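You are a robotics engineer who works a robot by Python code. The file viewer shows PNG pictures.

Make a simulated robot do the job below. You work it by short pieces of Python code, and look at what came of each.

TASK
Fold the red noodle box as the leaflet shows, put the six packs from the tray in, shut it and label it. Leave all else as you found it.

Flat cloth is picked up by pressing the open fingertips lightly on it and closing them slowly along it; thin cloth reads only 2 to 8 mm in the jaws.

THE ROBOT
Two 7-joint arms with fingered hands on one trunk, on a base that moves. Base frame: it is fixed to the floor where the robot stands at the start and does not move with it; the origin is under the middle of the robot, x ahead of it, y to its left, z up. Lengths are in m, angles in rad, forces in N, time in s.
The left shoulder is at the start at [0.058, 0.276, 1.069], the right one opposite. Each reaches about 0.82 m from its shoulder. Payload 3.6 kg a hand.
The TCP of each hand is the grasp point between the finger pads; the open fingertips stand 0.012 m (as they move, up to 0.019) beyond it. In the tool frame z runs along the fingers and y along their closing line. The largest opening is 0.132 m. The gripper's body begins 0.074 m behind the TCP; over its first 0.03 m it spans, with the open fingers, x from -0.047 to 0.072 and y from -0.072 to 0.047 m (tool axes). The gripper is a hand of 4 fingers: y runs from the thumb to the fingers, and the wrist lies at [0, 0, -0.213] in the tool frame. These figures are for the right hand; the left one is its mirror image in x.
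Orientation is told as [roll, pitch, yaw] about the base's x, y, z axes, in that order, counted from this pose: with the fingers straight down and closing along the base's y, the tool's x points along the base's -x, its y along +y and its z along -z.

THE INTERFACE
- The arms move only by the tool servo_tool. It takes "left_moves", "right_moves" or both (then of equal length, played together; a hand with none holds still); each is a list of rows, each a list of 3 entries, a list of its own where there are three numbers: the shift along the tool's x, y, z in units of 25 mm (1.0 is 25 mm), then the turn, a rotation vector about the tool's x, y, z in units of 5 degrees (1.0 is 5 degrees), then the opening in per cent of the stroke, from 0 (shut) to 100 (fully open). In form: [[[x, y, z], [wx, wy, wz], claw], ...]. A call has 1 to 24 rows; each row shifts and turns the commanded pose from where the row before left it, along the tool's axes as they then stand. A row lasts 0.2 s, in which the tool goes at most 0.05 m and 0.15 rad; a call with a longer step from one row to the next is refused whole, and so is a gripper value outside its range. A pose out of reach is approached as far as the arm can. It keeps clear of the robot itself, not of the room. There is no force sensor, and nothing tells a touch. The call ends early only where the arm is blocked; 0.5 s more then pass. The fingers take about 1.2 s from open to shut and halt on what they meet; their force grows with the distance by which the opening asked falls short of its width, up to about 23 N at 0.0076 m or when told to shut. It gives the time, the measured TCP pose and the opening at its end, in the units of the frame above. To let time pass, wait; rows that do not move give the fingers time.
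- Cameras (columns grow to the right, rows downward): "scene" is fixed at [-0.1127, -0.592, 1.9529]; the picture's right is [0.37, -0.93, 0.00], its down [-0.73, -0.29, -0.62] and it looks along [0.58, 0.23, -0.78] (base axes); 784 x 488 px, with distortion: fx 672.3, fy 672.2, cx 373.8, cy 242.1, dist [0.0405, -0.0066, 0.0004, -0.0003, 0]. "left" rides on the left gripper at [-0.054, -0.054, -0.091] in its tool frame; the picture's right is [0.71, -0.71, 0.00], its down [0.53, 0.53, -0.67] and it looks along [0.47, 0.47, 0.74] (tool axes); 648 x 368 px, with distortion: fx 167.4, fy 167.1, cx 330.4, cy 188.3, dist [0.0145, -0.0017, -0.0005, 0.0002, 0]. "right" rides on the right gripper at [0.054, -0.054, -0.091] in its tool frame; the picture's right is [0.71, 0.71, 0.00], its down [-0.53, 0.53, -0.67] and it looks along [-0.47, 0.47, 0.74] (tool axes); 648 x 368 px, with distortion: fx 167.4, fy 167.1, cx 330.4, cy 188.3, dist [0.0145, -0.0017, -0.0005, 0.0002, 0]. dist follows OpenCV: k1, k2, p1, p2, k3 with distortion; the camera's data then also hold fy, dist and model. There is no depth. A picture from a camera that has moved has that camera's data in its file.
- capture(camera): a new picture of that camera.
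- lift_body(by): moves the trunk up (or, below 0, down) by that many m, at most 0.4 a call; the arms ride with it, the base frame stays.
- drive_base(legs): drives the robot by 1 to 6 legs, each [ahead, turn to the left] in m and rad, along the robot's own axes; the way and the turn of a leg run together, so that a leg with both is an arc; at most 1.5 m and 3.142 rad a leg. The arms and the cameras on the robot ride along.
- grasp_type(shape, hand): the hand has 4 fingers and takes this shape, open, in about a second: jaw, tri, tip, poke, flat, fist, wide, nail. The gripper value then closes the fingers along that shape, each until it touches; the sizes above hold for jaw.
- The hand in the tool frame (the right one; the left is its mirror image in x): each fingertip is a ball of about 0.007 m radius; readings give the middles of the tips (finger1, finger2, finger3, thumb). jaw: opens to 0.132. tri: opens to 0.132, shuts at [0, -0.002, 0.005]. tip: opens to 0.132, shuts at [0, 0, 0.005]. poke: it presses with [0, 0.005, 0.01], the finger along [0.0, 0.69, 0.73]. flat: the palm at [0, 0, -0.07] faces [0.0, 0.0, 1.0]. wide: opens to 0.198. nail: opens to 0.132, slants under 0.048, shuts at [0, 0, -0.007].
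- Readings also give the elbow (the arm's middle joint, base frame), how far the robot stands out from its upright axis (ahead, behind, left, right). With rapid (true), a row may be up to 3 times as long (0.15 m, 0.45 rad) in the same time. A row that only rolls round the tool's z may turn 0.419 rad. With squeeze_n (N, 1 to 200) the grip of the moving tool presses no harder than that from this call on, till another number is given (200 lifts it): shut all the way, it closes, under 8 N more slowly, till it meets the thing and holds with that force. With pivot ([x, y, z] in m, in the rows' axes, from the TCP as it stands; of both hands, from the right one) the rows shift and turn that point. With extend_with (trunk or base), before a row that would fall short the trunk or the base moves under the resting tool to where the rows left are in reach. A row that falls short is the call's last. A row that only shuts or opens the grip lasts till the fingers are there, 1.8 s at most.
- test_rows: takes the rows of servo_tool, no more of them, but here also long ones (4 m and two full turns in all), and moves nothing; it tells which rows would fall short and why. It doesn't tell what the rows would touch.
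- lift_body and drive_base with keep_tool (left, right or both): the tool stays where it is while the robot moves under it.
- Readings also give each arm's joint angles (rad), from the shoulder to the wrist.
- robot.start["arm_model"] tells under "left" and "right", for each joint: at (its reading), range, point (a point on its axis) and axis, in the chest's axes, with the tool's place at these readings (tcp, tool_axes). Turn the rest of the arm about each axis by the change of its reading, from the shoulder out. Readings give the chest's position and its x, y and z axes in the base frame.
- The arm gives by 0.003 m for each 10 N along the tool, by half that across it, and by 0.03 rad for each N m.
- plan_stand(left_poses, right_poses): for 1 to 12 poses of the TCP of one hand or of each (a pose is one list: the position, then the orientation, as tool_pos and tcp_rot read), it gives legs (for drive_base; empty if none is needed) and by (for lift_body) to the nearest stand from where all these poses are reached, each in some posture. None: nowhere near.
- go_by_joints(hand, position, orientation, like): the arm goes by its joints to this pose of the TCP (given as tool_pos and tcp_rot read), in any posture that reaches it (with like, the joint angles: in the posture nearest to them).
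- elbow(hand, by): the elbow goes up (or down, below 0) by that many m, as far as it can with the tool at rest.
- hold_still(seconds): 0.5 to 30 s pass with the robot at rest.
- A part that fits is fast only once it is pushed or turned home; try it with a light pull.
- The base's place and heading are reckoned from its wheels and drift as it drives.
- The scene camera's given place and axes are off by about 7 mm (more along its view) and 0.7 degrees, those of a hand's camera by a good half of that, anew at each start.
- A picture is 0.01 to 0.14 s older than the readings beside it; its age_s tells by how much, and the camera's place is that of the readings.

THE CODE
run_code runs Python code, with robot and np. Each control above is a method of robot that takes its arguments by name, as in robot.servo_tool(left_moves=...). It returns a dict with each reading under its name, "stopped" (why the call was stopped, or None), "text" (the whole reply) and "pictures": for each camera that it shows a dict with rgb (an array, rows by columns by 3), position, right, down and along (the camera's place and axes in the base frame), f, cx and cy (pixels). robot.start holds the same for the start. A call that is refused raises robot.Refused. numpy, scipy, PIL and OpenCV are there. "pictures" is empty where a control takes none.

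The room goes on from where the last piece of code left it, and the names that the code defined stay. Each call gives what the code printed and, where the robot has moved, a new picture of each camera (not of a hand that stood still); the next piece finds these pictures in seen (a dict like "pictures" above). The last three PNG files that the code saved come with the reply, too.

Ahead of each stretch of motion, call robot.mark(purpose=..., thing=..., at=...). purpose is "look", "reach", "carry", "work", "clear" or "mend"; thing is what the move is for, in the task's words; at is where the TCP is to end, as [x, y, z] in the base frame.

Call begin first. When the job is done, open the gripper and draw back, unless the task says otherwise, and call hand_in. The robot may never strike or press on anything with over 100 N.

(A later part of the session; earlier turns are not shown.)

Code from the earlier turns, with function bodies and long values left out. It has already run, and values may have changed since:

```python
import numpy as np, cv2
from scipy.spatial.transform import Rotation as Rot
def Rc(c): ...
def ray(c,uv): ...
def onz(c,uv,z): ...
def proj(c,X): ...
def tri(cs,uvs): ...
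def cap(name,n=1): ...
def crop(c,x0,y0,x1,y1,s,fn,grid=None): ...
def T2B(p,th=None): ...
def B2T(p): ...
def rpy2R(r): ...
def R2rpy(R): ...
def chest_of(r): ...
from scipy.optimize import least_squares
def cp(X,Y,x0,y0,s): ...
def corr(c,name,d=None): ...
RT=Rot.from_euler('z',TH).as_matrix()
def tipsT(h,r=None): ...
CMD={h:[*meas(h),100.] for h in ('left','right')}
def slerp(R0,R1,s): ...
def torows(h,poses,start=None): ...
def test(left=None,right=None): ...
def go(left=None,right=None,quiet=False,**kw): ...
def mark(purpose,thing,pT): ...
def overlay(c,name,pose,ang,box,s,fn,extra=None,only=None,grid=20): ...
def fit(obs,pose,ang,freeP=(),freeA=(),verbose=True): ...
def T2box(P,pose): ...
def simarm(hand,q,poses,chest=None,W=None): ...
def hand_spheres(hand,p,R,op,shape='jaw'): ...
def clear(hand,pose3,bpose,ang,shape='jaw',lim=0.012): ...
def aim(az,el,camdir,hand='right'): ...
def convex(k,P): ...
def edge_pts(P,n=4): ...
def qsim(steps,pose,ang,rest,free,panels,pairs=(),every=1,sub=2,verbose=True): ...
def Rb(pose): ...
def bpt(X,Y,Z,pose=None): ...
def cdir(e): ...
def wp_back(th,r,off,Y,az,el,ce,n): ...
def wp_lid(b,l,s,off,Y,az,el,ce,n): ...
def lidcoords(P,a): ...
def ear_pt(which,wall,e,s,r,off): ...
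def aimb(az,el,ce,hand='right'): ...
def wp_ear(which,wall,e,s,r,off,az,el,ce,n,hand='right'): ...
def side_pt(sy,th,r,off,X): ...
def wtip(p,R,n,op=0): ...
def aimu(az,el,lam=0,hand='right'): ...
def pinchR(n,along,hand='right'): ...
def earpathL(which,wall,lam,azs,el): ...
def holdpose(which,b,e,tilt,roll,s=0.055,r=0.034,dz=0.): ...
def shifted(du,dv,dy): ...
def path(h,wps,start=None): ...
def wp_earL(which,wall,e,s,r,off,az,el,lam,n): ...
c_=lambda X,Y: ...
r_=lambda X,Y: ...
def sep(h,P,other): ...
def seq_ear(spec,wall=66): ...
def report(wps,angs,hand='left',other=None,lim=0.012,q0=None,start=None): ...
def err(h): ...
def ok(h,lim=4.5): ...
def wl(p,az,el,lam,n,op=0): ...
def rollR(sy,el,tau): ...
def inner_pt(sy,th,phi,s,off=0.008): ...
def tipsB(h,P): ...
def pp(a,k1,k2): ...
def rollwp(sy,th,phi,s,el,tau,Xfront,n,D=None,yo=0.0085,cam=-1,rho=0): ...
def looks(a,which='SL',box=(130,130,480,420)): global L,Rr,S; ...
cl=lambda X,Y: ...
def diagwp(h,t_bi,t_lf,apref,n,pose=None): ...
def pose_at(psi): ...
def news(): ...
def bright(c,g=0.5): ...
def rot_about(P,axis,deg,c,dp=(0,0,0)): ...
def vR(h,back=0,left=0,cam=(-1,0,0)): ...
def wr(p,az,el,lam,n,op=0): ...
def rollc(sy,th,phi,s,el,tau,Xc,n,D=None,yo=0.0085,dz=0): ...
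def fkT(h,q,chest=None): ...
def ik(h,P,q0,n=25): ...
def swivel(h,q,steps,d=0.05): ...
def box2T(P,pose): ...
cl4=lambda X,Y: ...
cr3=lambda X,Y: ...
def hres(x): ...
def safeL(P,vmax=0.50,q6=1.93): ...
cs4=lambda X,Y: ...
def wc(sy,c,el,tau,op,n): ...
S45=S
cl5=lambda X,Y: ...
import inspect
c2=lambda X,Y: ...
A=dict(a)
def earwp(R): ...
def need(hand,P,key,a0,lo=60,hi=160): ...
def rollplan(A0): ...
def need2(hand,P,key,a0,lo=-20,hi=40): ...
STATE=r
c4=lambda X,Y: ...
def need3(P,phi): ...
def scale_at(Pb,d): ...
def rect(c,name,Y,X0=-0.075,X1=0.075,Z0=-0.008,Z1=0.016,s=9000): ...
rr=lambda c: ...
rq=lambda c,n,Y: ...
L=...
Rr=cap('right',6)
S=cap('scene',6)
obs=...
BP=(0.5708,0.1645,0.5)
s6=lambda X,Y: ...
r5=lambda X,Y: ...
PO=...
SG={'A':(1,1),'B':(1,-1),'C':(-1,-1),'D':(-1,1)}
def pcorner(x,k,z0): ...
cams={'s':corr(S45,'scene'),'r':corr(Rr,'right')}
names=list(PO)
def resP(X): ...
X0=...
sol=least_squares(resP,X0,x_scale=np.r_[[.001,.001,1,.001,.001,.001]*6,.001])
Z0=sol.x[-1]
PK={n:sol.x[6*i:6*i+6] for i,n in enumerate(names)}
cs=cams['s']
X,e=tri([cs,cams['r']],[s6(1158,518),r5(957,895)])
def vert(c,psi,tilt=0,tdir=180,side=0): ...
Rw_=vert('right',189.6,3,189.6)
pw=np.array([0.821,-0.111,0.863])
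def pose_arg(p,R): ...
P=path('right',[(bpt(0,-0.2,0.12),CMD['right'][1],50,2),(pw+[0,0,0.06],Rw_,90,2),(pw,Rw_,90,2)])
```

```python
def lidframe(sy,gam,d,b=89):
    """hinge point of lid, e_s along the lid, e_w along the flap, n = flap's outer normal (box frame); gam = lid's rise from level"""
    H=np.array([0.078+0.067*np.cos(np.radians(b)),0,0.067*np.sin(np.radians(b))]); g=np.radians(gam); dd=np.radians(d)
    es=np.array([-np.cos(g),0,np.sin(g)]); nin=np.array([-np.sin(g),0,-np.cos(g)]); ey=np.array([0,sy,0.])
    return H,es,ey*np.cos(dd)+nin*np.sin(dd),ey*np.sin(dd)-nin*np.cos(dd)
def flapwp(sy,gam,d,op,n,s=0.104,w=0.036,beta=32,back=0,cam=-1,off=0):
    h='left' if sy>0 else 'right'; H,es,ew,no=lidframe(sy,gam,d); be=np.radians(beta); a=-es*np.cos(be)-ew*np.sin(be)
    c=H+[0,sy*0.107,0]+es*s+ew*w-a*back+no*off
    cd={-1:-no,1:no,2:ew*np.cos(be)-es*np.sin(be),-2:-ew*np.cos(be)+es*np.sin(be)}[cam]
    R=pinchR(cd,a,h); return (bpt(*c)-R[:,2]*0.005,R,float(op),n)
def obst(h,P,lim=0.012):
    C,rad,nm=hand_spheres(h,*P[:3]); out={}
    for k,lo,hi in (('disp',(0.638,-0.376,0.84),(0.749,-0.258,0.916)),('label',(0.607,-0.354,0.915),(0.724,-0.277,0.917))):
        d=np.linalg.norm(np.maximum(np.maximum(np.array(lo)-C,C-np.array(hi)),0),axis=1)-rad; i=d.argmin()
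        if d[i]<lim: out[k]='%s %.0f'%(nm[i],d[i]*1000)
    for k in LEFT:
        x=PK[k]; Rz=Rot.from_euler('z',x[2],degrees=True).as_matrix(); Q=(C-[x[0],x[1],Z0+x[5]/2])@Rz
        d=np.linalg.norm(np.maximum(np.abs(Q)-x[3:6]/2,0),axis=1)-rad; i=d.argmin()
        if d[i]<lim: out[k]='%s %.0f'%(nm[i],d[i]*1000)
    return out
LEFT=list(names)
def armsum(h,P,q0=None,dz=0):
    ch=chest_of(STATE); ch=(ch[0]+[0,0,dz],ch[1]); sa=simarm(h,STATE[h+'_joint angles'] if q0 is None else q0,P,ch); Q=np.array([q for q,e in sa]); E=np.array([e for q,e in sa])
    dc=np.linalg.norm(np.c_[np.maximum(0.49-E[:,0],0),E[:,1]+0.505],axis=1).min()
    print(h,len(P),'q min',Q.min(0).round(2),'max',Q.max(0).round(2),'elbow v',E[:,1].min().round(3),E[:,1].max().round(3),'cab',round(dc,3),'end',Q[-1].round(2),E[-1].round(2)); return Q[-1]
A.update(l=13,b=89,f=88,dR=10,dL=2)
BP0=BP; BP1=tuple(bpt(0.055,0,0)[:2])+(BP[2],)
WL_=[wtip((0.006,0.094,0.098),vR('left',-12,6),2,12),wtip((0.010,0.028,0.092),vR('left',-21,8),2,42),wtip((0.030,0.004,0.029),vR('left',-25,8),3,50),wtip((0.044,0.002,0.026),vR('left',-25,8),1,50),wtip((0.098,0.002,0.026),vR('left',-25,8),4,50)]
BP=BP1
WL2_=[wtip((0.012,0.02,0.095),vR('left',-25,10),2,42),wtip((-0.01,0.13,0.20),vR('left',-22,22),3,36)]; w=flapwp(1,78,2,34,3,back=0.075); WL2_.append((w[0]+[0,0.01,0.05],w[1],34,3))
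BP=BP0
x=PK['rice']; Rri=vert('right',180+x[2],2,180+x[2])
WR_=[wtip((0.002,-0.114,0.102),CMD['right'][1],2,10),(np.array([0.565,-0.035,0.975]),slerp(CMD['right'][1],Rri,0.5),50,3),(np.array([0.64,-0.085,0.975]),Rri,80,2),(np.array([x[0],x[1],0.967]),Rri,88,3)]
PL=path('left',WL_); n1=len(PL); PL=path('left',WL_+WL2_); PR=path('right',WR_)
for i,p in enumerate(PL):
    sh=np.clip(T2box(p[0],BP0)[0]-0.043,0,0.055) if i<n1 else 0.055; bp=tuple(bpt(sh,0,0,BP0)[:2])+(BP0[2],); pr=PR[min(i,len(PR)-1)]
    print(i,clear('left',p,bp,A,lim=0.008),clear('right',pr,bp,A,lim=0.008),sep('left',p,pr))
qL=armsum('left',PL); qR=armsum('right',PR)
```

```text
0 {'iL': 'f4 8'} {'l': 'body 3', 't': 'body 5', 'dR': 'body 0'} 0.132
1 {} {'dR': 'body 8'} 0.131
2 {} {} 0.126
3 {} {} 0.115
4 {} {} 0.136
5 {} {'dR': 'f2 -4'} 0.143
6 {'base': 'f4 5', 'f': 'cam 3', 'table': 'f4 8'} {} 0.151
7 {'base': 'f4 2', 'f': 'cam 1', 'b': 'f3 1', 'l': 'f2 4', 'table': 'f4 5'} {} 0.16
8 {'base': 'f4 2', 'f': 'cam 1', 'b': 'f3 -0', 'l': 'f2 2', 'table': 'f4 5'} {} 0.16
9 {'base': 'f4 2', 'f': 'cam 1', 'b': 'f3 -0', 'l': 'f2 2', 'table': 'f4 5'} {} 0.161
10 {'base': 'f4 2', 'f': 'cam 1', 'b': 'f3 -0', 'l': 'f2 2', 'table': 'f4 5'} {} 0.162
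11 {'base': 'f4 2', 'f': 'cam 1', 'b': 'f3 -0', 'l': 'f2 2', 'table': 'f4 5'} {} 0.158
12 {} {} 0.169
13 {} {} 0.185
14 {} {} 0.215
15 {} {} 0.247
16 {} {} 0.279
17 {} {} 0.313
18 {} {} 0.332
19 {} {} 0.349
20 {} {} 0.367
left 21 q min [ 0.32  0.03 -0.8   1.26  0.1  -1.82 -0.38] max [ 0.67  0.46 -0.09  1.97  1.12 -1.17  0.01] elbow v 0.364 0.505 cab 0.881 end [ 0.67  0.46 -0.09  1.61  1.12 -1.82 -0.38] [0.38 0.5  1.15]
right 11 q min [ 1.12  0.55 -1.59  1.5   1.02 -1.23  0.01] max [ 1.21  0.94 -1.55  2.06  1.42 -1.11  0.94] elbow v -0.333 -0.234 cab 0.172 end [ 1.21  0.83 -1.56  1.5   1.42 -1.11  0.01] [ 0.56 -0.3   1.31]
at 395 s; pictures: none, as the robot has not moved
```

```python
BP=BP0
WL_=[wtip((0.006,0.094,0.098),vR('left',-12,6),2,12),wtip((0.010,0.028,0.092),vR('left',-21,8),2,42),wtip((0.032,0.004,0.036),vR('left',-24,7),3,50),wtip((0.044,0.002,0.032),vR('left',-24,7),1,50),wtip((0.098,0.002,0.032),vR('left',-24,7),4,50)]
BP=BP1
WL2_=[wtip((0.008,0.025,0.100),vR('left',-25,8),2,42),wtip((-0.03,0.13,0.18),vR('left',-28,6),3,36),wtip((-0.035,0.185,0.235),vR('left',-30,6),2,34)]
BP=BP0
WR_=[wtip((-0.002,-0.114,0.102),CMD['right'][1],2,10),(np.array([0.555,-0.035,0.975]),slerp(CMD['right'][1],Rri,0.5),40,3),(np.array([0.615,-0.095,0.975]),Rri,70,2),(np.array([x[0],x[1]-0.004,0.967]),Rri,88,3)]
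PL=path('left',WL_); n1=len(PL); PL=path('left',WL_+WL2_); PR=path('right',WR_)
for i,p in enumerate(PL):
    sh=np.clip(T2box(p[0],BP0)[0]-0.043,0,0.055) if i<n1 else 0.055; bp=tuple(bpt(sh,0,0,BP0)[:2])+(BP0[2],); pr=PR[min(i,len(PR)-1)]
    print(i,clear('left',p,bp,A,lim=0.008),clear('right',pr,bp,A,lim=0.008),sep('left',p,pr))
qL=armsum('left',PL); qR=armsum('right',PR)
BP=BP1
for dz in (0,-0.05):
  for cam in (-1,2,1):
    for beta in (15,30):
        st=(PL[-1][0]+[0,0,dz],PL[-1][1],34)
        Wf=[flapwp(1,78,2,30,3,beta=beta,back=0.05,cam=cam),flapwp(1,78,2,30,2,beta=beta,cam=cam),flapwp(1,76,45,0,2,beta=beta,cam=cam),flapwp(1,72,97,0,2,beta=beta,cam=cam),flapwp(1,42,93,0,2,beta=beta,cam=cam)]
        print(dz,cam,beta,end=' '); armsum('left',path('left',Wf,st),qL,dz)
BP=BP0
```

```text
0 {'iL': 'f4 8'} {'l': 'body 5', 't': 'body 7', 'dR': 'body 2'} 0.132
1 {} {} 0.131
2 {} {} 0.127
3 {} {} 0.118
4 {} {} 0.137
5 {} {} 0.155
6 {} {} 0.172
7 {'b': 'f3 1', 'l': 'f2 2'} {} 0.168
8 {'b': 'f3 -0', 'l': 'f2 1'} {} 0.167
9 {'b': 'f3 -0', 'l': 'f2 1'} {} 0.169
10 {'b': 'f3 -0', 'l': 'f2 1'} {} 0.164
11 {'b': 'f3 -0', 'l': 'f2 1'} {} 0.159
12 {} {} 0.174
13 {} {} 0.193
14 {} {} 0.223
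15 {} {} 0.253
16 {} {} 0.283
17 {} {} 0.311
18 {} {} 0.338
19 {} {} 0.362
left 20 q min [ 0.34  0.02 -0.79  1.26  0.11 -1.79 -0.15] max [ 0.52  0.48 -0.36  2.23  0.5  -1.21  0.01] elbow v 0.362 0.51 cab 0.879 end [ 0.36  0.48 -0.36  2.23  0.5  -1.79 -0.15] [0.29 0.51 1.1 ]
right 10 q min [ 1.11  0.55 -1.61  1.51  1.01 -1.24  0.  ] max [ 1.21  0.99 -1.55  2.1   1.43 -1.09  0.95] elbow v -0.347 -0.235 cab 0.158 end [ 1.21  0.84 -1.57  1.51  1.43 -1.1   0.  ] [ 0.56 -0.31  1.31]
0 -1 15 left 22 q min [-0.22 -0.16 -0.5   1.53 -0.5  -1.8  -0.33] max [ 0.66  0.44 -0.29  2.06  0.77 -0.67  1.29] elbow v 0.315 0.498 cab 0.851 end [-0.22 -0.   -0.5   1.9  -0.5  -0.67  1.29] [0.13 0.34 1.04]
0 -1 30 left 23 q min [-0.37 -0.34 -0.36  1.46 -0.55 -1.75 -0.49] max [ 0.59  0.46 -0.17  2.1   0.99 -0.1   1.07] elbow v 0.254 0.505 cab 0.812 end [-0.37 -0.23 -0.31  1.74 -0.55 -0.1   1.07] [0.11 0.27 1.06]
0 2 15 left 30 q min [ 0.    0.19 -0.78  1.54 -0.6  -1.74 -1.7 ] max [ 0.8   0.64 -0.37  2.2   1.07 -0.9   0.22] elbow v 0.419 0.546 cab 0.942 end [ 0.    0.31 -0.78  1.91 -0.6  -0.9   0.22] [0.18 0.44 1.05]
0 2 30 left 30 q min [-0.29 -0.05 -0.59  1.47 -1.14 -1.71 -1.92] max [ 0.69  0.68 -0.36  2.2   1.28 -0.28  0.27] elbow v 0.323 0.558 cab 0.905 end [-0.29 -0.05 -0.46  1.75 -1.14 -0.28  0.27] [0.11 0.32 1.04]
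0 1 15 left 41 q min [ 0.22  0.41 -1.04  1.54 -0.59 -1.73 -3.17] max [ 0.95  0.84 -0.38  2.22  1.25 -1.08 -0.26] elbow v 0.478 0.587 cab 0.994 end [ 0.22  0.5  -1.04  1.92 -0.59 -1.08 -1.04] [0.24 0.5  1.07]
0 1 30 left 41 q min [-0.05  0.27 -0.89  1.47 -1.15 -1.71 -3.43] max [ 0.84  0.93 -0.38  2.23  1.5  -0.71 -0.26] elbow v 0.435 0.609 cab 0.97 end [-0.05  0.3  -0.82  1.76 -1.15 -0.71 -0.89] [0.16 0.44 1.04]
-0.05 -1 15 left 22 q min [-0.15 -0.12 -0.56  1.6  -0.47 -1.91 -0.28] max [ 0.74  0.44 -0.26  2.09  0.81 -0.88  1.32] elbow v 0.328 0.498 cab 0.855 end [-0.15  0.08 -0.56  2.06 -0.47 -0.88  1.32] [0.15 0.37 0.99]
-0.05 -1 30 left 23 q min [-0.34 -0.26 -0.46  1.54 -0.65 -1.8  -0.41] max [ 0.66  0.46 -0.13  2.11  1.02 -0.33  1.25] elbow v 0.279 0.505 cab 0.828 end [-0.34 -0.13 -0.43  1.92 -0.65 -0.33  1.25] [0.1 0.3 1. ]
-0.05 2 15 left 30 q min [ 0.11  0.23 -0.84  1.6  -0.5  -1.76 -1.65] max [ 0.86  0.65 -0.36  2.2   1.12 -1.1   0.22] elbow v 0.43 0.546 cab 0.948 end [ 0.11  0.4  -0.84  2.07 -0.5  -1.1   0.22] [0.21 0.47 1.01]
-0.05 2 30 left 30 q min [-0.16  0.1  -0.69  1.55 -0.95 -1.72 -1.85] max [ 0.74  0.69 -0.35  2.21  1.31 -0.63  0.29] elbow v 0.388 0.559 cab 0.921 end [-0.16  0.19 -0.67  1.93 -0.95 -0.63  0.29] [0.13 0.4  0.99]
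-0.05 1 15 left 41 q min [ 0.33  0.45 -1.08  1.61 -0.47 -1.74 -3.13] max [ 1.    0.84 -0.37  2.23  1.29 -1.24 -0.26] elbow v 0.487 0.588 cab 0.999 end [ 0.33  0.56 -1.08  2.08 -0.47 -1.24 -1.05] [0.27 0.52 1.04]
-0.05 1 30 left 41 q min [ 0.08  0.34 -0.95  1.55 -0.95 -1.72 -3.36] max [ 0.88  0.94 -0.37  2.24  1.52 -0.94 -0.25] elbow v 0.46 0.61 cab 0.982 end [ 0.08  0.44 -0.95  1.95 -0.95 -0.94 -0.97] [0.2  0.48 1.01]
at 395 s; pictures: none, as the robot has not moved
```

```python
for tip,bk,lf in (((-0.02,0.17,0.17),-35,-3),((0.0,0.18,0.17),-40,0),((0.0,0.185,0.16),-45,0)):
    BP=BP1
    WL2_=[wtip((0.008,0.025,0.100),vR('left',-27,6),2,42),wtip((-0.005,0.11,0.14),vR('left',(bk-27)/2,2),2,36),wtip(tip,vR('left',bk,lf),2,34)]
    BP=BP0
    PL=path('left',WL_+WL2_); qL=armsum('left',PL); print([clear('left',p,BP1,A,lim=0.012) for p in PL[12:]],clear('left',(PL[-1][0]-[0,0,0.05],)+PL[-1][1:],BP1,A,lim=0.02))
```

```text
left 19 q min [ 0.32  0.02 -0.79  1.26  0.11 -1.71 -0.15] max [ 0.52  0.47 -0.59  2.12  0.43 -1.21  0.01] elbow v 0.362 0.501 cab 0.879 end [ 0.32  0.47 -0.6   2.12  0.19 -1.59 -0.12] [0.27 0.5  1.09]
[{}, {}, {}, {}, {}, {}, {}] {}
left 19 q min [ 0.29  0.02 -0.79  1.26  0.11 -1.71 -0.15] max [ 0.52  0.5  -0.56  2.08  0.43 -1.21  0.01] elbow v 0.362 0.51 cab 0.879 end [ 0.29  0.5  -0.56  2.08  0.19 -1.42 -0.12] [0.27 0.51 1.09]
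[{}, {}, {}, {}, {}, {}, {}] {}
left 19 q min [ 0.23  0.02 -0.79  1.26  0.1  -1.71 -0.15] max [ 0.52  0.53 -0.59  2.08  0.43 -1.21  0.01] elbow v 0.362 0.516 cab 0.879 end [ 0.23  0.53 -0.59  2.08  0.11 -1.29 -0.09] [0.24 0.52 1.09]
[{}, {}, {}, {}, {}, {}, {}] {}
at 395 s; pictures: none, as the robot has not moved
```

```python
BP=BP1; Wret=[wtip((0.008,0.025,0.100),vR('left',-27,6),2,42)]; BP=BP0
PL=path('left',WL_+Wret); qL=armsum('left',PL)
if safeL(PL,0.475):
    test(PL,PR)
    mark('carry','red noodle box',WL_[-1][0])
    r=go(PL,PR); 
    BP=BP1; S=cap('scene',4); Rr=cap('right',4); L=cap('left',3)
    overlay(S,'scene',BP,A,(220,100,470,380),4,'s.png'); overlay(L,'left',BP,A,(100,0,560,368),2,'l.png'); crop(Rr,60,0,600,368,2,'r.png',20)
```

```text
left 14 q min [ 0.34  0.02 -0.79  1.26  0.11 -1.71 -0.15] max [ 0.52  0.26 -0.59  1.82  0.43 -1.21  0.01] elbow v 0.362 0.439 cab 0.879 end [ 0.43  0.13 -0.73  1.68  0.15 -1.46 -0.02] [0.32 0.4  1.07]
left elbow v max 0.439 end 0.396 |q6| max 1.71 q end [ 0.43  0.13 -0.73  1.68  0.15 -1.46 -0.02] OK
left 14 every row is in reach
left 
right 10 every row is in reach
right 
left p [0.6293 0.1911 0.9464] z [ 0.46 -0.1  -0.88] y [ 0.63 -0.66  0.4 ] open 0.0547 elb [0.318 0.4   1.072] q [ 0.42  0.14 -0.73  1.7   0.15 -1.46 -0.02]
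right p [ 0.7078 -0.088   0.9678] z [ 0.03  0.01 -1.  ] y [0.45 0.89 0.03] open 0.116 elb [ 0.559 -0.31   1.311] q [ 1.21  0.86 -1.56  1.53  1.41 -1.1   0.01]
chest [0.194 0.08  1.35 ] t 398.7
left joints allow a turn about the tool's z of [4.887, -0.873]
right joints allow a turn about the tool's z of [2.967, -2.967]
 err left [-2.1  0.6 -0.3] [-0.3 -0.2 -0.1]
 err right [-3.  -1.   0.8] [ 0.1 -0.1  0. ]
at 399 s; pictures: scene, right, left, s.png, l.png, r.png
```

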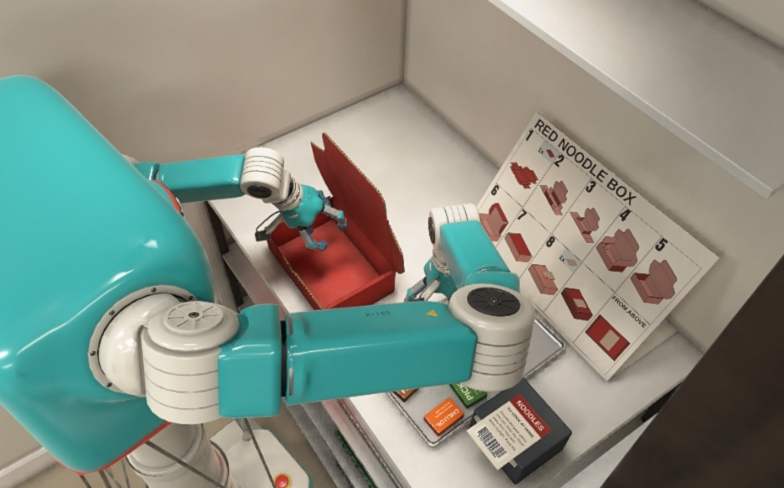

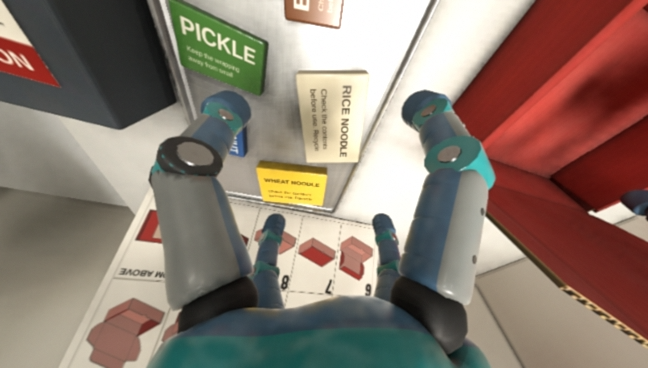

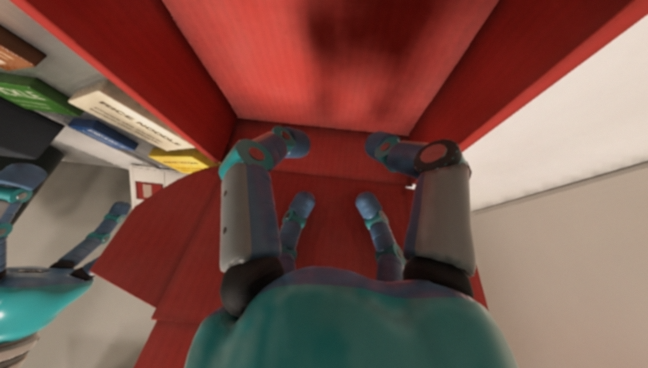

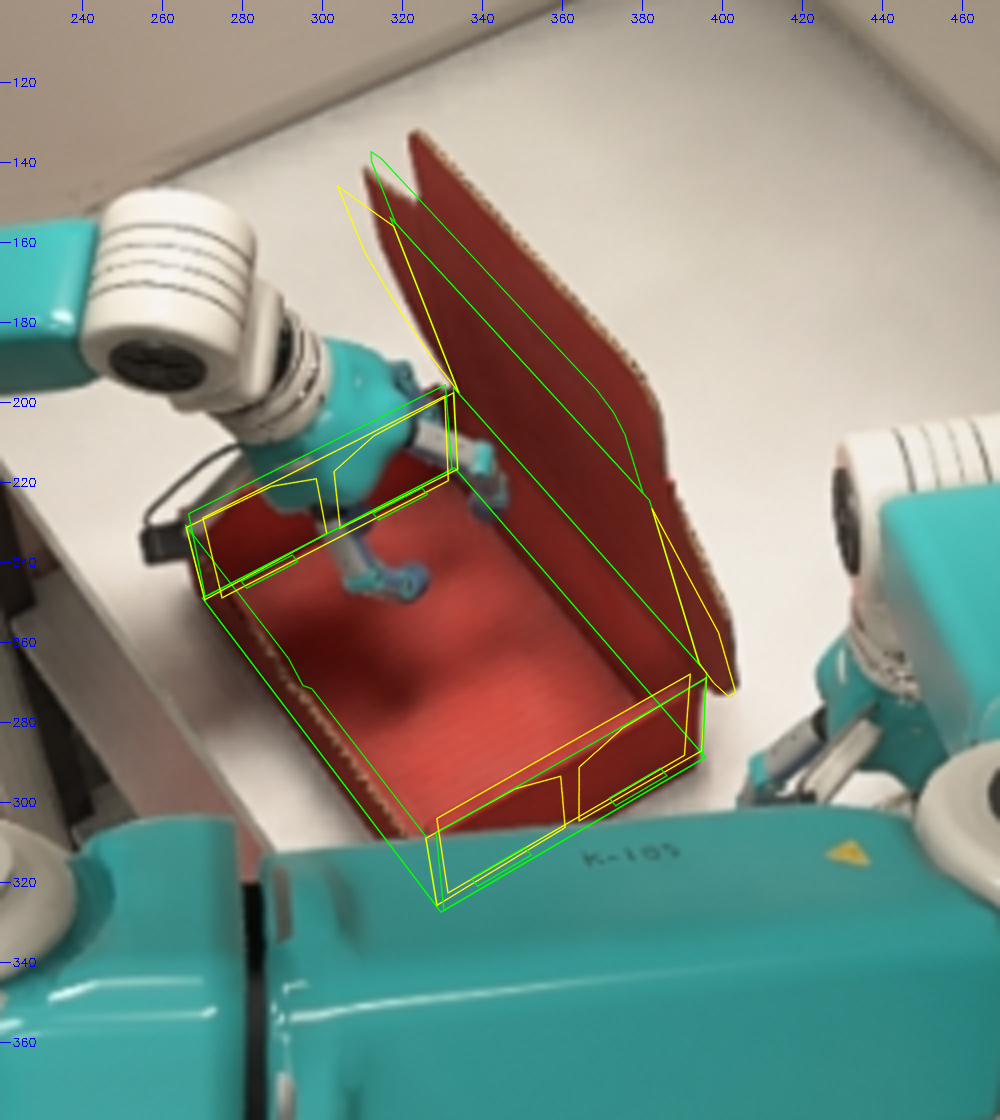

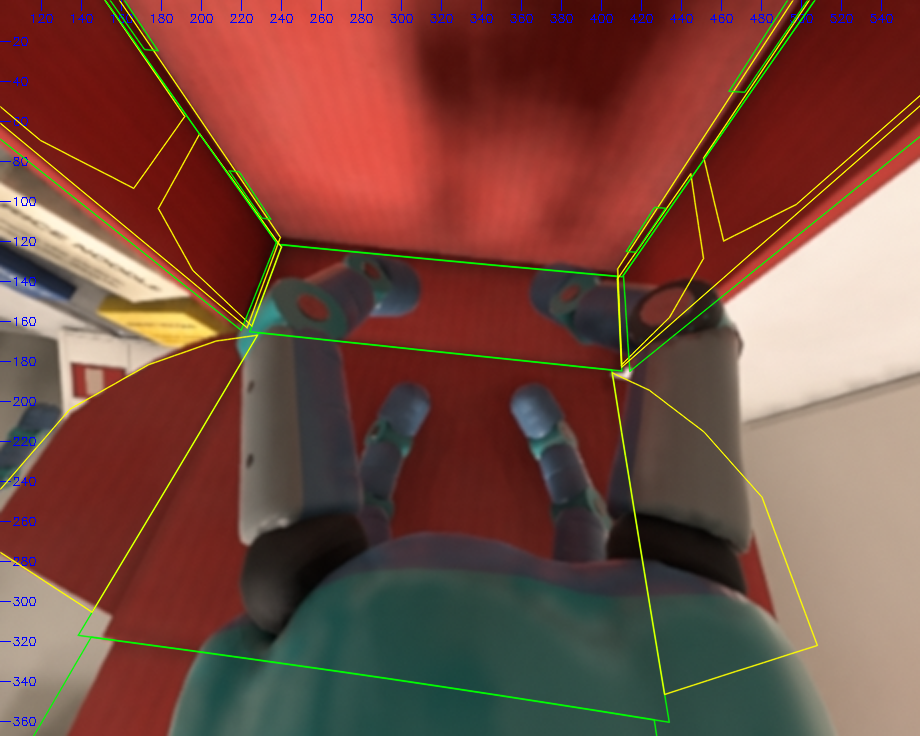

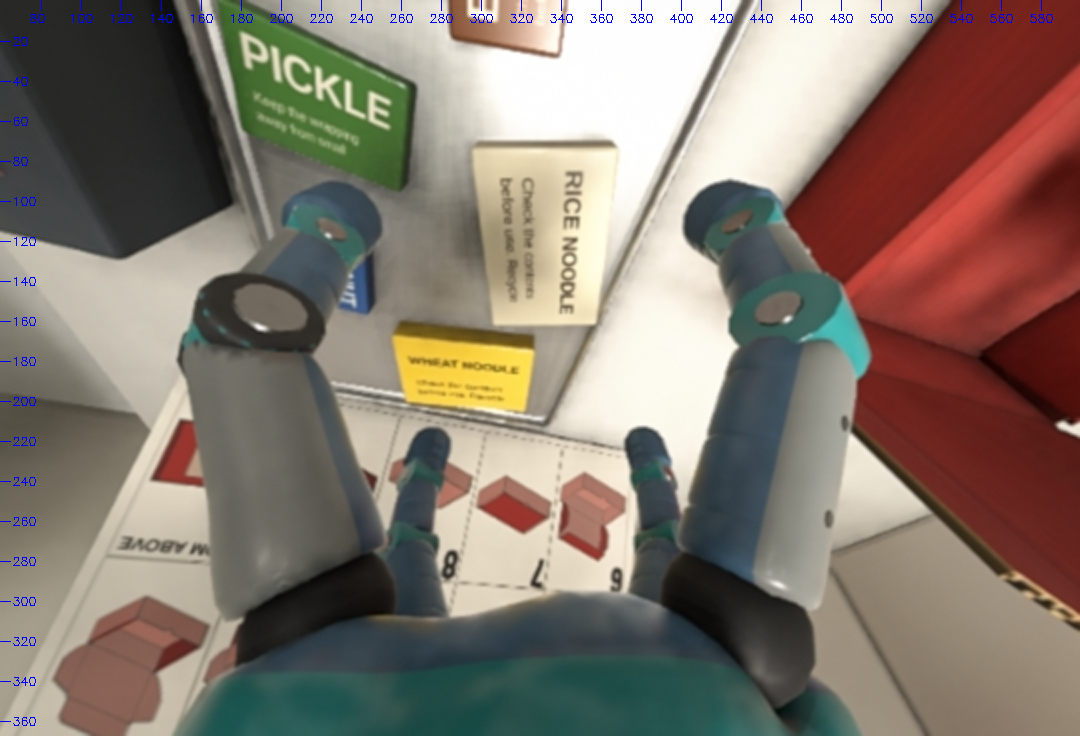

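```python
r2=lambda X,Y:cp(X,Y,60,0,2)
R50=Rr; cams['q']=corr(R50,'right')
for n,l in {'rice':[('C',476,148),('D',617,148),('A',598,324),('B',494,324),('d',612,141)],'wheat':[('D',535,343),('C',393,335),('A',527,411),('B',406,402),('c',398,322)],'pickle':[('D',412,87),('A',402,192),('B',243,128),('d',417,82)],'broth':[('A',559,56),('B',452,38)],'peanut':[('A',368,313)]}.items():
    PO[n]=[o for o in PO[n] if o[0]!='q']+[('q',)+o for o in l]
CV={'s':s6,'r':r5,'q':r2}
def resP(X,use='srq'):
    o=[]
    for i,n in enumerate(names):
        for cam,k,a,b in PO[n]:
            if cam in use: o.append(proj(cams[cam],T2B(pcorner(X[6*i:6*i+6],k,X[-1])))[0]-CV[cam](a,b))
    return np.concatenate(o)
np.set_printoptions(suppress=True)
for use in ('sq','srq'):
    sol=least_squares(resP,sol.x,x_scale=np.r_[[.001,.001,1,.001,.001,.001]*6,.001],args=(use,)); Z0=sol.x[-1]
    PK={n:sol.x[6*i:6*i+6] for i,n in enumerate(names)}
    print(use,'tray floor',round(Z0,4),'rms',np.sqrt((sol.fun**2).mean()).round(2),np.abs(sol.fun).max().round(1))
    for n in names: print(n,PK[n].round(4))
o=crop(bright(R50,1.6),320,0,450,220,5,'r.png',10)
obs=[(L,'left','base',1,cp(273,240,100,0,2)),(L,'left','base',2,cp(617,274,100,0,2)),(L,'left','b',2,cp(627,372,100,0,2)),(L,'left','l',1,cp(104,638,100,0,2)),(S,'scene','l',1,cp(668,478,220,100,4)),(S,'scene','l',2,cp(418,198,220,100,4)),(S,'scene','dL',4,cp(366,167,220,100,4)),(S,'scene','dR',4,cp(731,622,220,100,4)),(S,'scene','base',1,cp(704,762,220,100,4)),(S,'scene','f',5,cp(186,535,220,100,4)),(S,'scene','f',(0,0) and ('e',1),cp(350,770,220,100,4))]
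p,a=fit(obs,list(BP)+[0,0],dict(A),(0,1,2),('f','l','dR','dL'))
```

```text
sq tray floor 0.8503 rms 0.54 1.8
wheat [ 0.8229 -0.1107 10.8619  0.0698  0.0981  0.015 ]
rice [ 0.7115 -0.0836 18.2261  0.0978  0.0666  0.0153]
broth [ 0.6043 -0.1311 10.8349  0.0706  0.0425  0.0115]
pickle [ 0.6822 -0.196  -3.915   0.0438  0.0683  0.0104]
chilli [ 0.6138 -0.2195  3.3922  0.0589  0.0378  0.0105]
peanut [ 0.7592 -0.2015  1.4861  0.0589  0.038   0.0117]
srq tray floor 0.8471 rms 0.61 1.8
wheat [ 0.8237 -0.1106 10.8348  0.0699  0.0989  0.0172]
rice [ 0.7119 -0.0834 18.198   0.0986  0.0671  0.0174]
broth [ 0.6047 -0.1307 10.4379  0.069   0.0422  0.0148]
pickle [ 0.6822 -0.196  -3.7994  0.0434  0.0677  0.0133]
chilli [ 0.614  -0.2194  2.803   0.0583  0.0391  0.0139]
peanut [ 0.7598 -0.2013  0.3803  0.0586  0.0377  0.0137]
pose [ 0.6235  0.1652 -0.071   0.      0.    ] {'f': 84.5, 'l': 6.7, 'dR': 12.1, 'dL': -2.7} res 2.7
at 399 s; pictures: r.png
```

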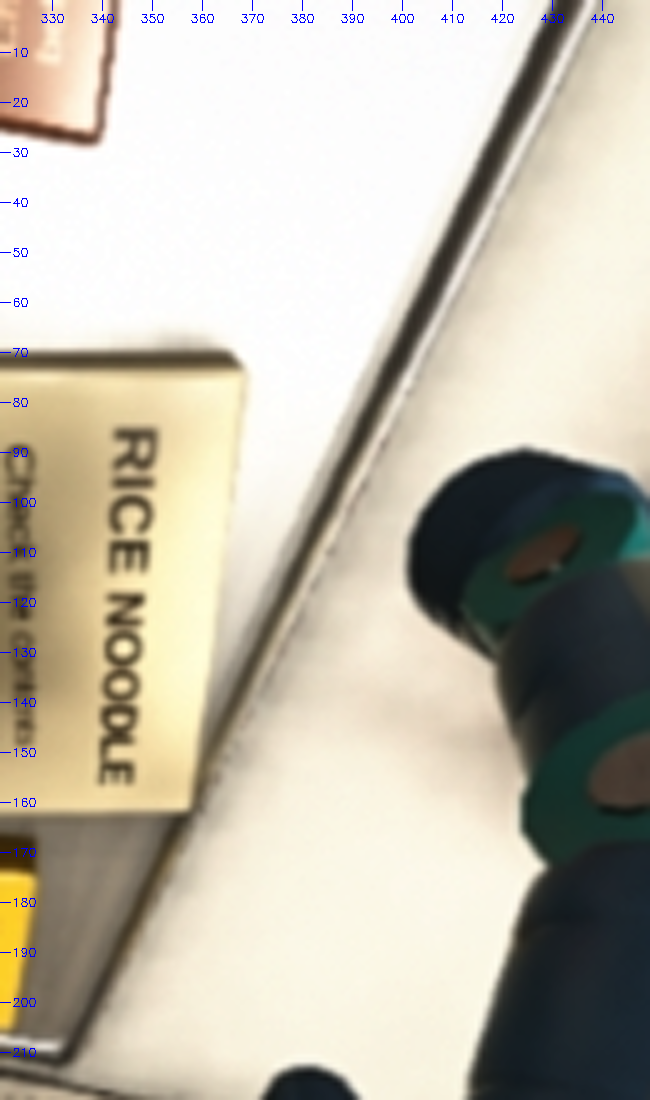

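```python
BP=(0.6238,0.165,0.1); A.update(f=86,l=7,dR=11,dL=0)
def line2(c1,uv1,c2_,uv2):
    d1=ray(c1,uv1); n2=np.cross(*ray(c2_,uv2)); out=[]
    for d in d1: t=n2@(np.array(c2_['position'])-c1['position'])/(n2@d); out.append(B2T(c1['position']+t*d))
    return np.array(out).round(4)
print('dark',line2(cams['q'],[(432,0),(390,90),(336,206)],cams['s'],[s6(175,418),s6(685,82)]).tolist())
print('outer',line2(cams['q'],[(438.5,0),(393.5,90),(337.5,206)],cams['s'],[s6(170,412),s6(682,76)]).tolist())
print('front rim bright',line2(cams['r'],[r5(0,96),r5(900,65)],cams['s'],[s6(100,805),s6(350,1100)]).tolist())
print('right rim bright',line2(cams['q'],[r2(190,0),r2(272,235)],cams['s'],[s6(400,1105),s6(1150,560)]).tolist())
```

```text
dark [[0.6032, -0.0487, 0.8791], [0.6591, -0.0459, 0.8783], [0.8332, -0.0372, 0.8759]]
outer [[0.5963, -0.0332, 0.8506], [0.6592, -0.0396, 0.8703], [0.8317, -0.0351, 0.8765]]
front rim bright [[0.5723, -0.2278, 0.8209], [0.6238, -0.1966, 0.6483]]
right rim bright [[0.6661, -0.2475, 0.8487], [0.764, -0.243, 0.8406]]
at 399 s; pictures: none, as the robot has not moved
```

```python
print(np.round(STATE['right_fingertips'],4))
WLw=[wtip((-0.005,0.11,0.15),vR('left',-32,2),2,36),wtip((-0.02,0.185,0.215),vR('left',-38,0),3,34)]
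PL=path('left',WLw)
for st in (-4,-8,-12,4,8,12):
    q,e=swivel('left',STATE['left_joint angles'],st)[-1]; print(st,e.round(3),end=' '); armsum('left',PL,q)
```

```text
[[ 0.0646 -0.0001  0.0051]
 [ 0.0007  0.0646  0.006 ]
 [-0.0639 -0.0002  0.006 ]
 [-0.0001 -0.0649  0.0052]]
-4 [0.336 0.42  1.088] left 6 q min [ 0.39  0.28 -0.8   1.79  0.23 -1.57 -0.  ] max [ 0.48  0.64 -0.59  2.23  0.34 -1.48  0.08] elbow v 0.44 0.546 cab 0.959 end [ 0.39  0.64 -0.59  2.23  0.34 -1.57 -0.  ] [0.29 0.55 1.12]
-8 [0.354 0.439 1.104] left 6 q min [ 0.47  0.35 -0.9   1.79  0.3  -1.52  0.14] max [ 0.56  0.75 -0.71  2.23  0.4  -1.45  0.2 ] elbow v 0.46 0.571 cab 0.975 end [ 0.47  0.75 -0.71  2.23  0.4  -1.51  0.14] [0.3  0.57 1.15]
-12 [0.373 0.454 1.124] left 6 q min [ 0.57  0.42 -1.01  1.8   0.37 -1.46  0.27] max [ 0.65  0.85 -0.84  2.24  0.44 -1.41  0.31] elbow v 0.476 0.59 cab 0.988 end [ 0.57  0.85 -0.84  2.24  0.44 -1.45  0.27] [0.31 0.59 1.18]
4 [0.302 0.374 1.065] left 6 q min [ 0.26  0.11 -0.62  1.78  0.08 -1.65 -0.29] max [ 0.34  0.4  -0.4   2.22  0.21 -1.51 -0.16] elbow v 0.391 0.483 cab 0.917 end [ 0.26  0.4  -0.4   2.22  0.21 -1.65 -0.29] [0.26 0.48 1.08]
8 [0.287 0.347 1.06 ] left 6 q min [ 0.21  0.01 -0.53  1.78 -0.01 -1.67 -0.43] max [ 0.28  0.27 -0.32  2.22  0.14 -1.52 -0.28] elbow v 0.363 0.446 cab 0.893 end [ 0.21  0.27 -0.32  2.22  0.14 -1.67 -0.43] [0.25 0.45 1.06]
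12 [0.274 0.319 1.058] left 6 q min [ 0.18 -0.09 -0.45  1.77 -0.09 -1.69 -0.57] max [ 0.23  0.14 -0.24  2.22  0.07 -1.51 -0.4 ] elbow v 0.334 0.409 cab 0.867 end [ 0.18  0.14 -0.24  2.22  0.07 -1.69 -0.57] [0.25 0.41 1.05]
at 399 s; pictures: none, as the robot has not moved
```

```python
mark('clear','red noodle box',WLw[-1][0])
r=robot.elbow(hand='left',by=-0.012); STATE=r; print(B2T(r['left_elbow']).round(3),r.get('stopped'))
def gp(c,R,op,n): return (np.array(c,float)-R[:,2]*0.0055,R,float(op),n)
x=PK['rice']; Rg=vert('right',180+x[2],2.5,240)
cg=np.array([x[0]+0.001,x[1],0.858])
WRg=[gp(cg+[0,0,0.035],Rg,90,3),gp(cg,Rg,90,3)]
PL=path('left',WLw); PR=path('right',WRg)
LEFT=[n for n in names]
print(obst('right',PR[-1]),clear('right',PR[-1],BP,A))
if safeL(PL,0.475):
    mark('reach','rice noodle pack',WRg[-1][0])
    go(PL,PR,quiet=True); news(); ok('left'); ok('right'); print(tipsT('right').round(4),B2T(STATE['left_elbow']).round(3))
    Rr=cap('right',3); crop(Rr,130,0,530,300,3,'r.png',20)
```

```text
[0.308 0.375 1.066] None
{'wheat': 'f3 9', 'rice': 'f1 5', 'pickle': 'f4 12'} {'table': 'f4 8', 'packs': 'f4 -22'}
left elbow v max 0.486 end 0.486 |q6| max 1.65 q end [ 0.27  0.41 -0.41  2.23  0.22 -1.65 -0.27] NOT OK
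at 399 s; pictures: scene
```

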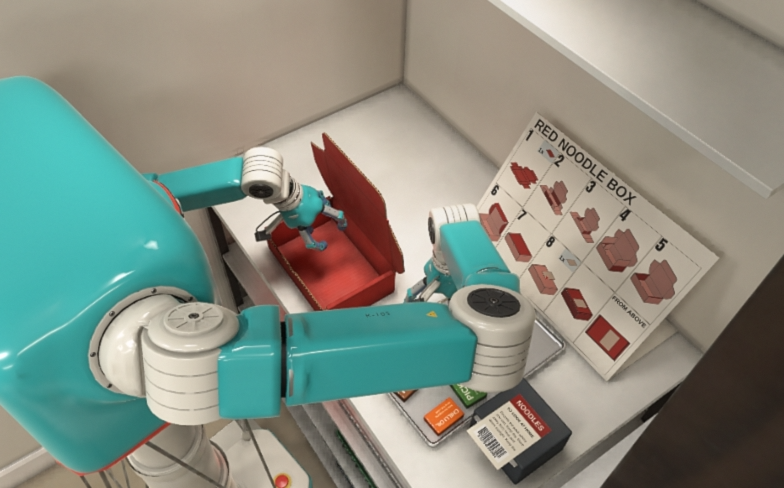

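```python
r=robot.elbow(hand='left',by=-0.03); STATE=r; print(B2T(r['left_elbow']).round(3),r.get('stopped'),np.round(r['left_joint angles'],2))
if safeL(PL,0.475):
    mark('reach','rice noodle pack',WRg[-1][0])
    go(PL,PR,quiet=True); news(); ok('left'); ok('right'); print(tipsT('right').round(4),B2T(STATE['left_elbow']).round(3))
    Rr=cap('right',3); crop(Rr,130,0,530,300,3,'r.png',20)
```

```text
[0.291 0.352 1.057] None [ 0.31 -0.02 -0.56  1.69  0.   -1.48 -0.23]
left elbow v max 0.454 end 0.454 |q6| max 1.68 q end [ 0.23  0.29 -0.33  2.23  0.16 -1.68 -0.4 ] OK
left err [-1.2  1.  -2.8] [-0.3 -0.2 -0.1]
right err [-1.2 -1.9  0.8] [-0.  -0.3 -0. ]
[[ 0.6528 -0.0561  0.859 ]
 [ 0.7415 -0.0257  0.8615]
 [ 0.7708 -0.1156  0.8588]
 [ 0.6815 -0.1443  0.8571]] [0.253 0.455 1.059]
at 402 s; pictures: scene, right, left, r.png
```

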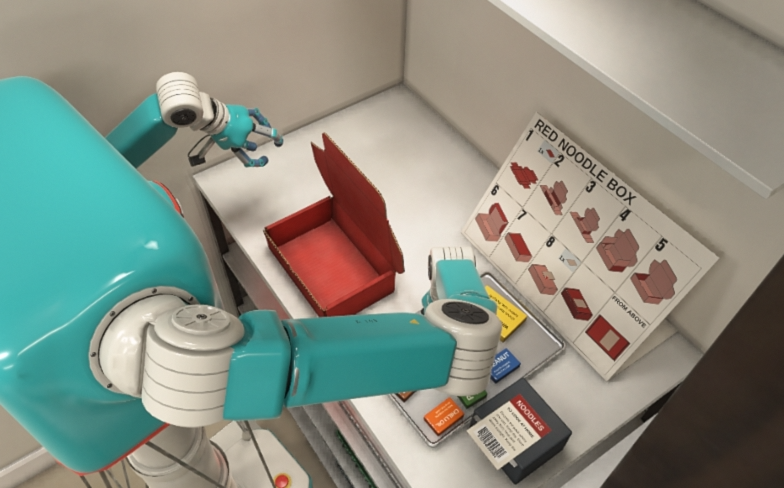

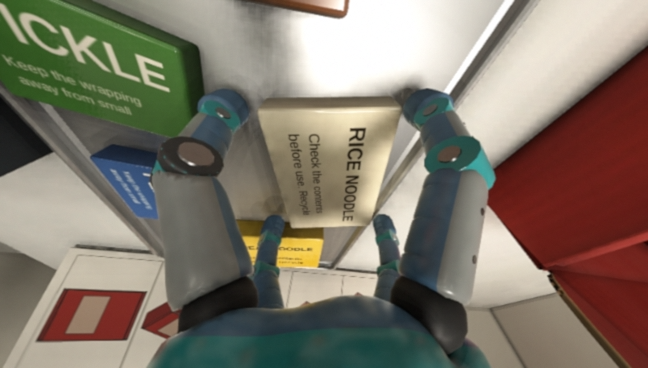

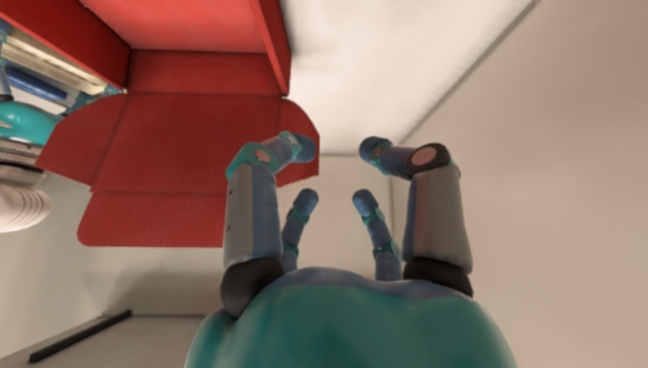

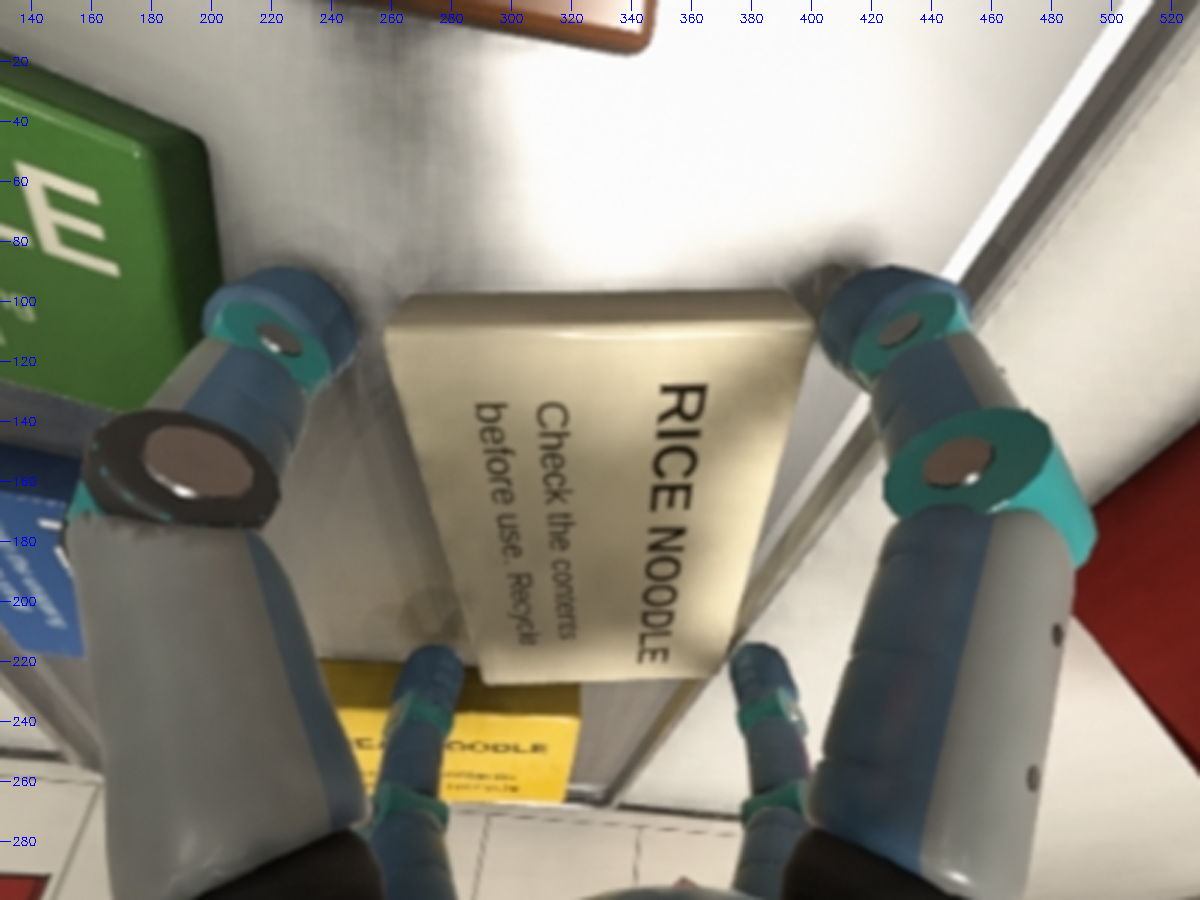

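```python
def grip(h,sq=10,dz=0):
    p,R,op=CMD[h]; P=[(p+[0,0,dz],R,op)] if dz else []
    P+=[(p+[0,0,dz],R,0)]
    go(P if h=='left' else None,P if h=='right' else None,quiet=True,squeeze_n=sq); news()
    print('opening',STATE[h+'_opening'],'r',np.linalg.norm(np.array(STATE[h+'_fingertips'])[:,:2],axis=1).round(4),'tips z',tipsT(h)[:,2].round(4),'err',err(h)[0].round(1))
    return np.linalg.norm(np.array(STATE[h+'_fingertips'])[:,:2],axis=1)
def Rz_(deg): return Rot.from_euler('z',deg,degrees=True).as_matrix()
def carry(c0,R0,cb,turn,zc=0.948,op=0,uf=0.607):
    """tips' centre c0 in the tray -> cb (table frame) in the box"""
    R1=Rz_(turn)@R0; c0=np.array(c0); cb=np.array(cb)
    W=[gp(c0+[0,0,0.012],R0,op,1),gp(c0+[-0.012*(c0[0]>0.65),0.002,0.05],R0,op,2),gp([min(c0[0],0.5*(c0[0]+uf)),min(-0.075,c0[1]+0.05),zc-0.006],slerp(R0,R1,0.4),op,2),gp([uf,-0.005,zc],slerp(R0,R1,0.8),op,2),
       gp([uf+0.006,cb[1]-0.03,zc],R1,op,1),gp([cb[0]-0.003,cb[1],zc-0.022],R1,op,1),gp(cb+[0,0,0.012],R1,op,2),gp(cb,R1,op,2)]
    return W,R1
rr_=grip('right',10,-0.001)
if np.all(rr_>0.05):
    cg=cg+[0,0,-0.001]; cb=bpt(-0.002,0.048,0); cb[2]=cg[2]-0.0020
    W,R1=carry(cg,Rg,cb,BP[2]-x[2]); PR=path('right',W)
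    print([(i,c) for i,c in enumerate(clear('right',(p[0],p[1],78),BP,A,lim=0.008) for p in PR) if set(c)-{'packs','table'}],min(sep('right',(p[0],p[1],78),CMD['left']) for p in PR)); armsum('right',PR); test(None,PR)
```

```text
opening 0.0988 r [0.0551 0.0557 0.0544 0.0561] tips z [0.8589 0.8614 0.8601 0.857 ] err [ 0.3 -0.5  2.6]
[(5, {'dR': 'f2 6'}), (16, {'base': 'f4 2', 'table': 'f4 5'})] 0.045
right 17 q min [ 1.07 -0.22 -1.6   0.48  1.21 -1.23 -0.11] max [ 1.29  0.86 -1.52  1.8   1.4  -0.95  0.76] elbow v -0.317 -0.013 cab 0.188 end [ 1.15 -0.22 -1.54  0.48  1.33 -1.07  0.36] [ 0.48 -0.01  1.21]
right 17 right hand would fall short: row 16, 17 (row 16: the arm would meet the robot's body; short by 0.006 m and 0.0 rad; the last pose is in reach with the trunk moved by -0.1 m; with extend_with the robot looks for a place from which the rows are in reach)
right
at 404 s; pictures: scene, right
```

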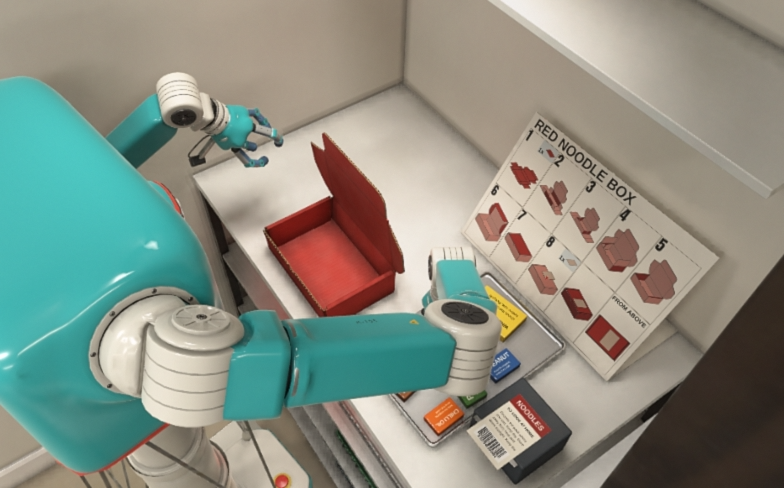

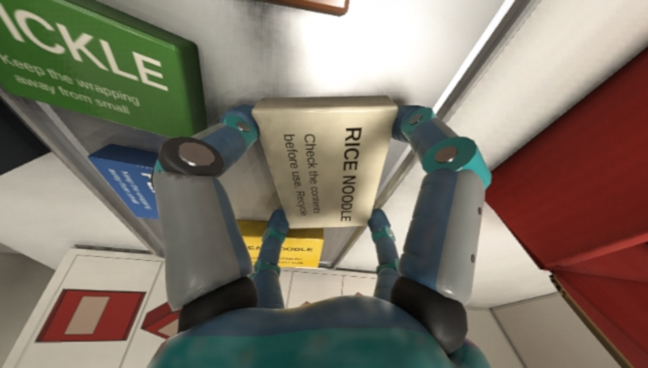

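```python
W=W[:5]+[gp([cb[0],cb[1],0.943],R1,0,1)]
W[2]=gp([0.655,-0.082,0.942],W[2][1],0,2)
PR=path('right',W); print([(i,c) for i,c in enumerate(clear('right',(p[0],p[1],78),BP,A,lim=0.008) for p in PR) if set(c)-{'packs','table'}]); test(None,PR)
print(clear('left',(CMD['left'][0]-[0,0,0.07],)+tuple(CMD['left'][1:]),BP,A,lim=0.02))
mark('carry','rice noodle pack',gp(cb,R1,0,1)[0])
go(None,PR,quiet=True); news(); ok('right'); print(np.linalg.norm(np.array(STATE['right_fingertips'])[:,:2],axis=1).round(4))
Rr=cap('right',3); overlay(Rr,'right',BP,A,(60,0,600,330),2,'r.png')
```

```text
[(5, {'dR': 'f2 6'})]
right 14 every row is in reach
right 
{}
right err [-1.5 -0.9  1.8] [0.  0.2 0.2]
[0.0551 0.0546 0.0544 0.0561]
at 407 s; pictures: scene, right, r.png
```

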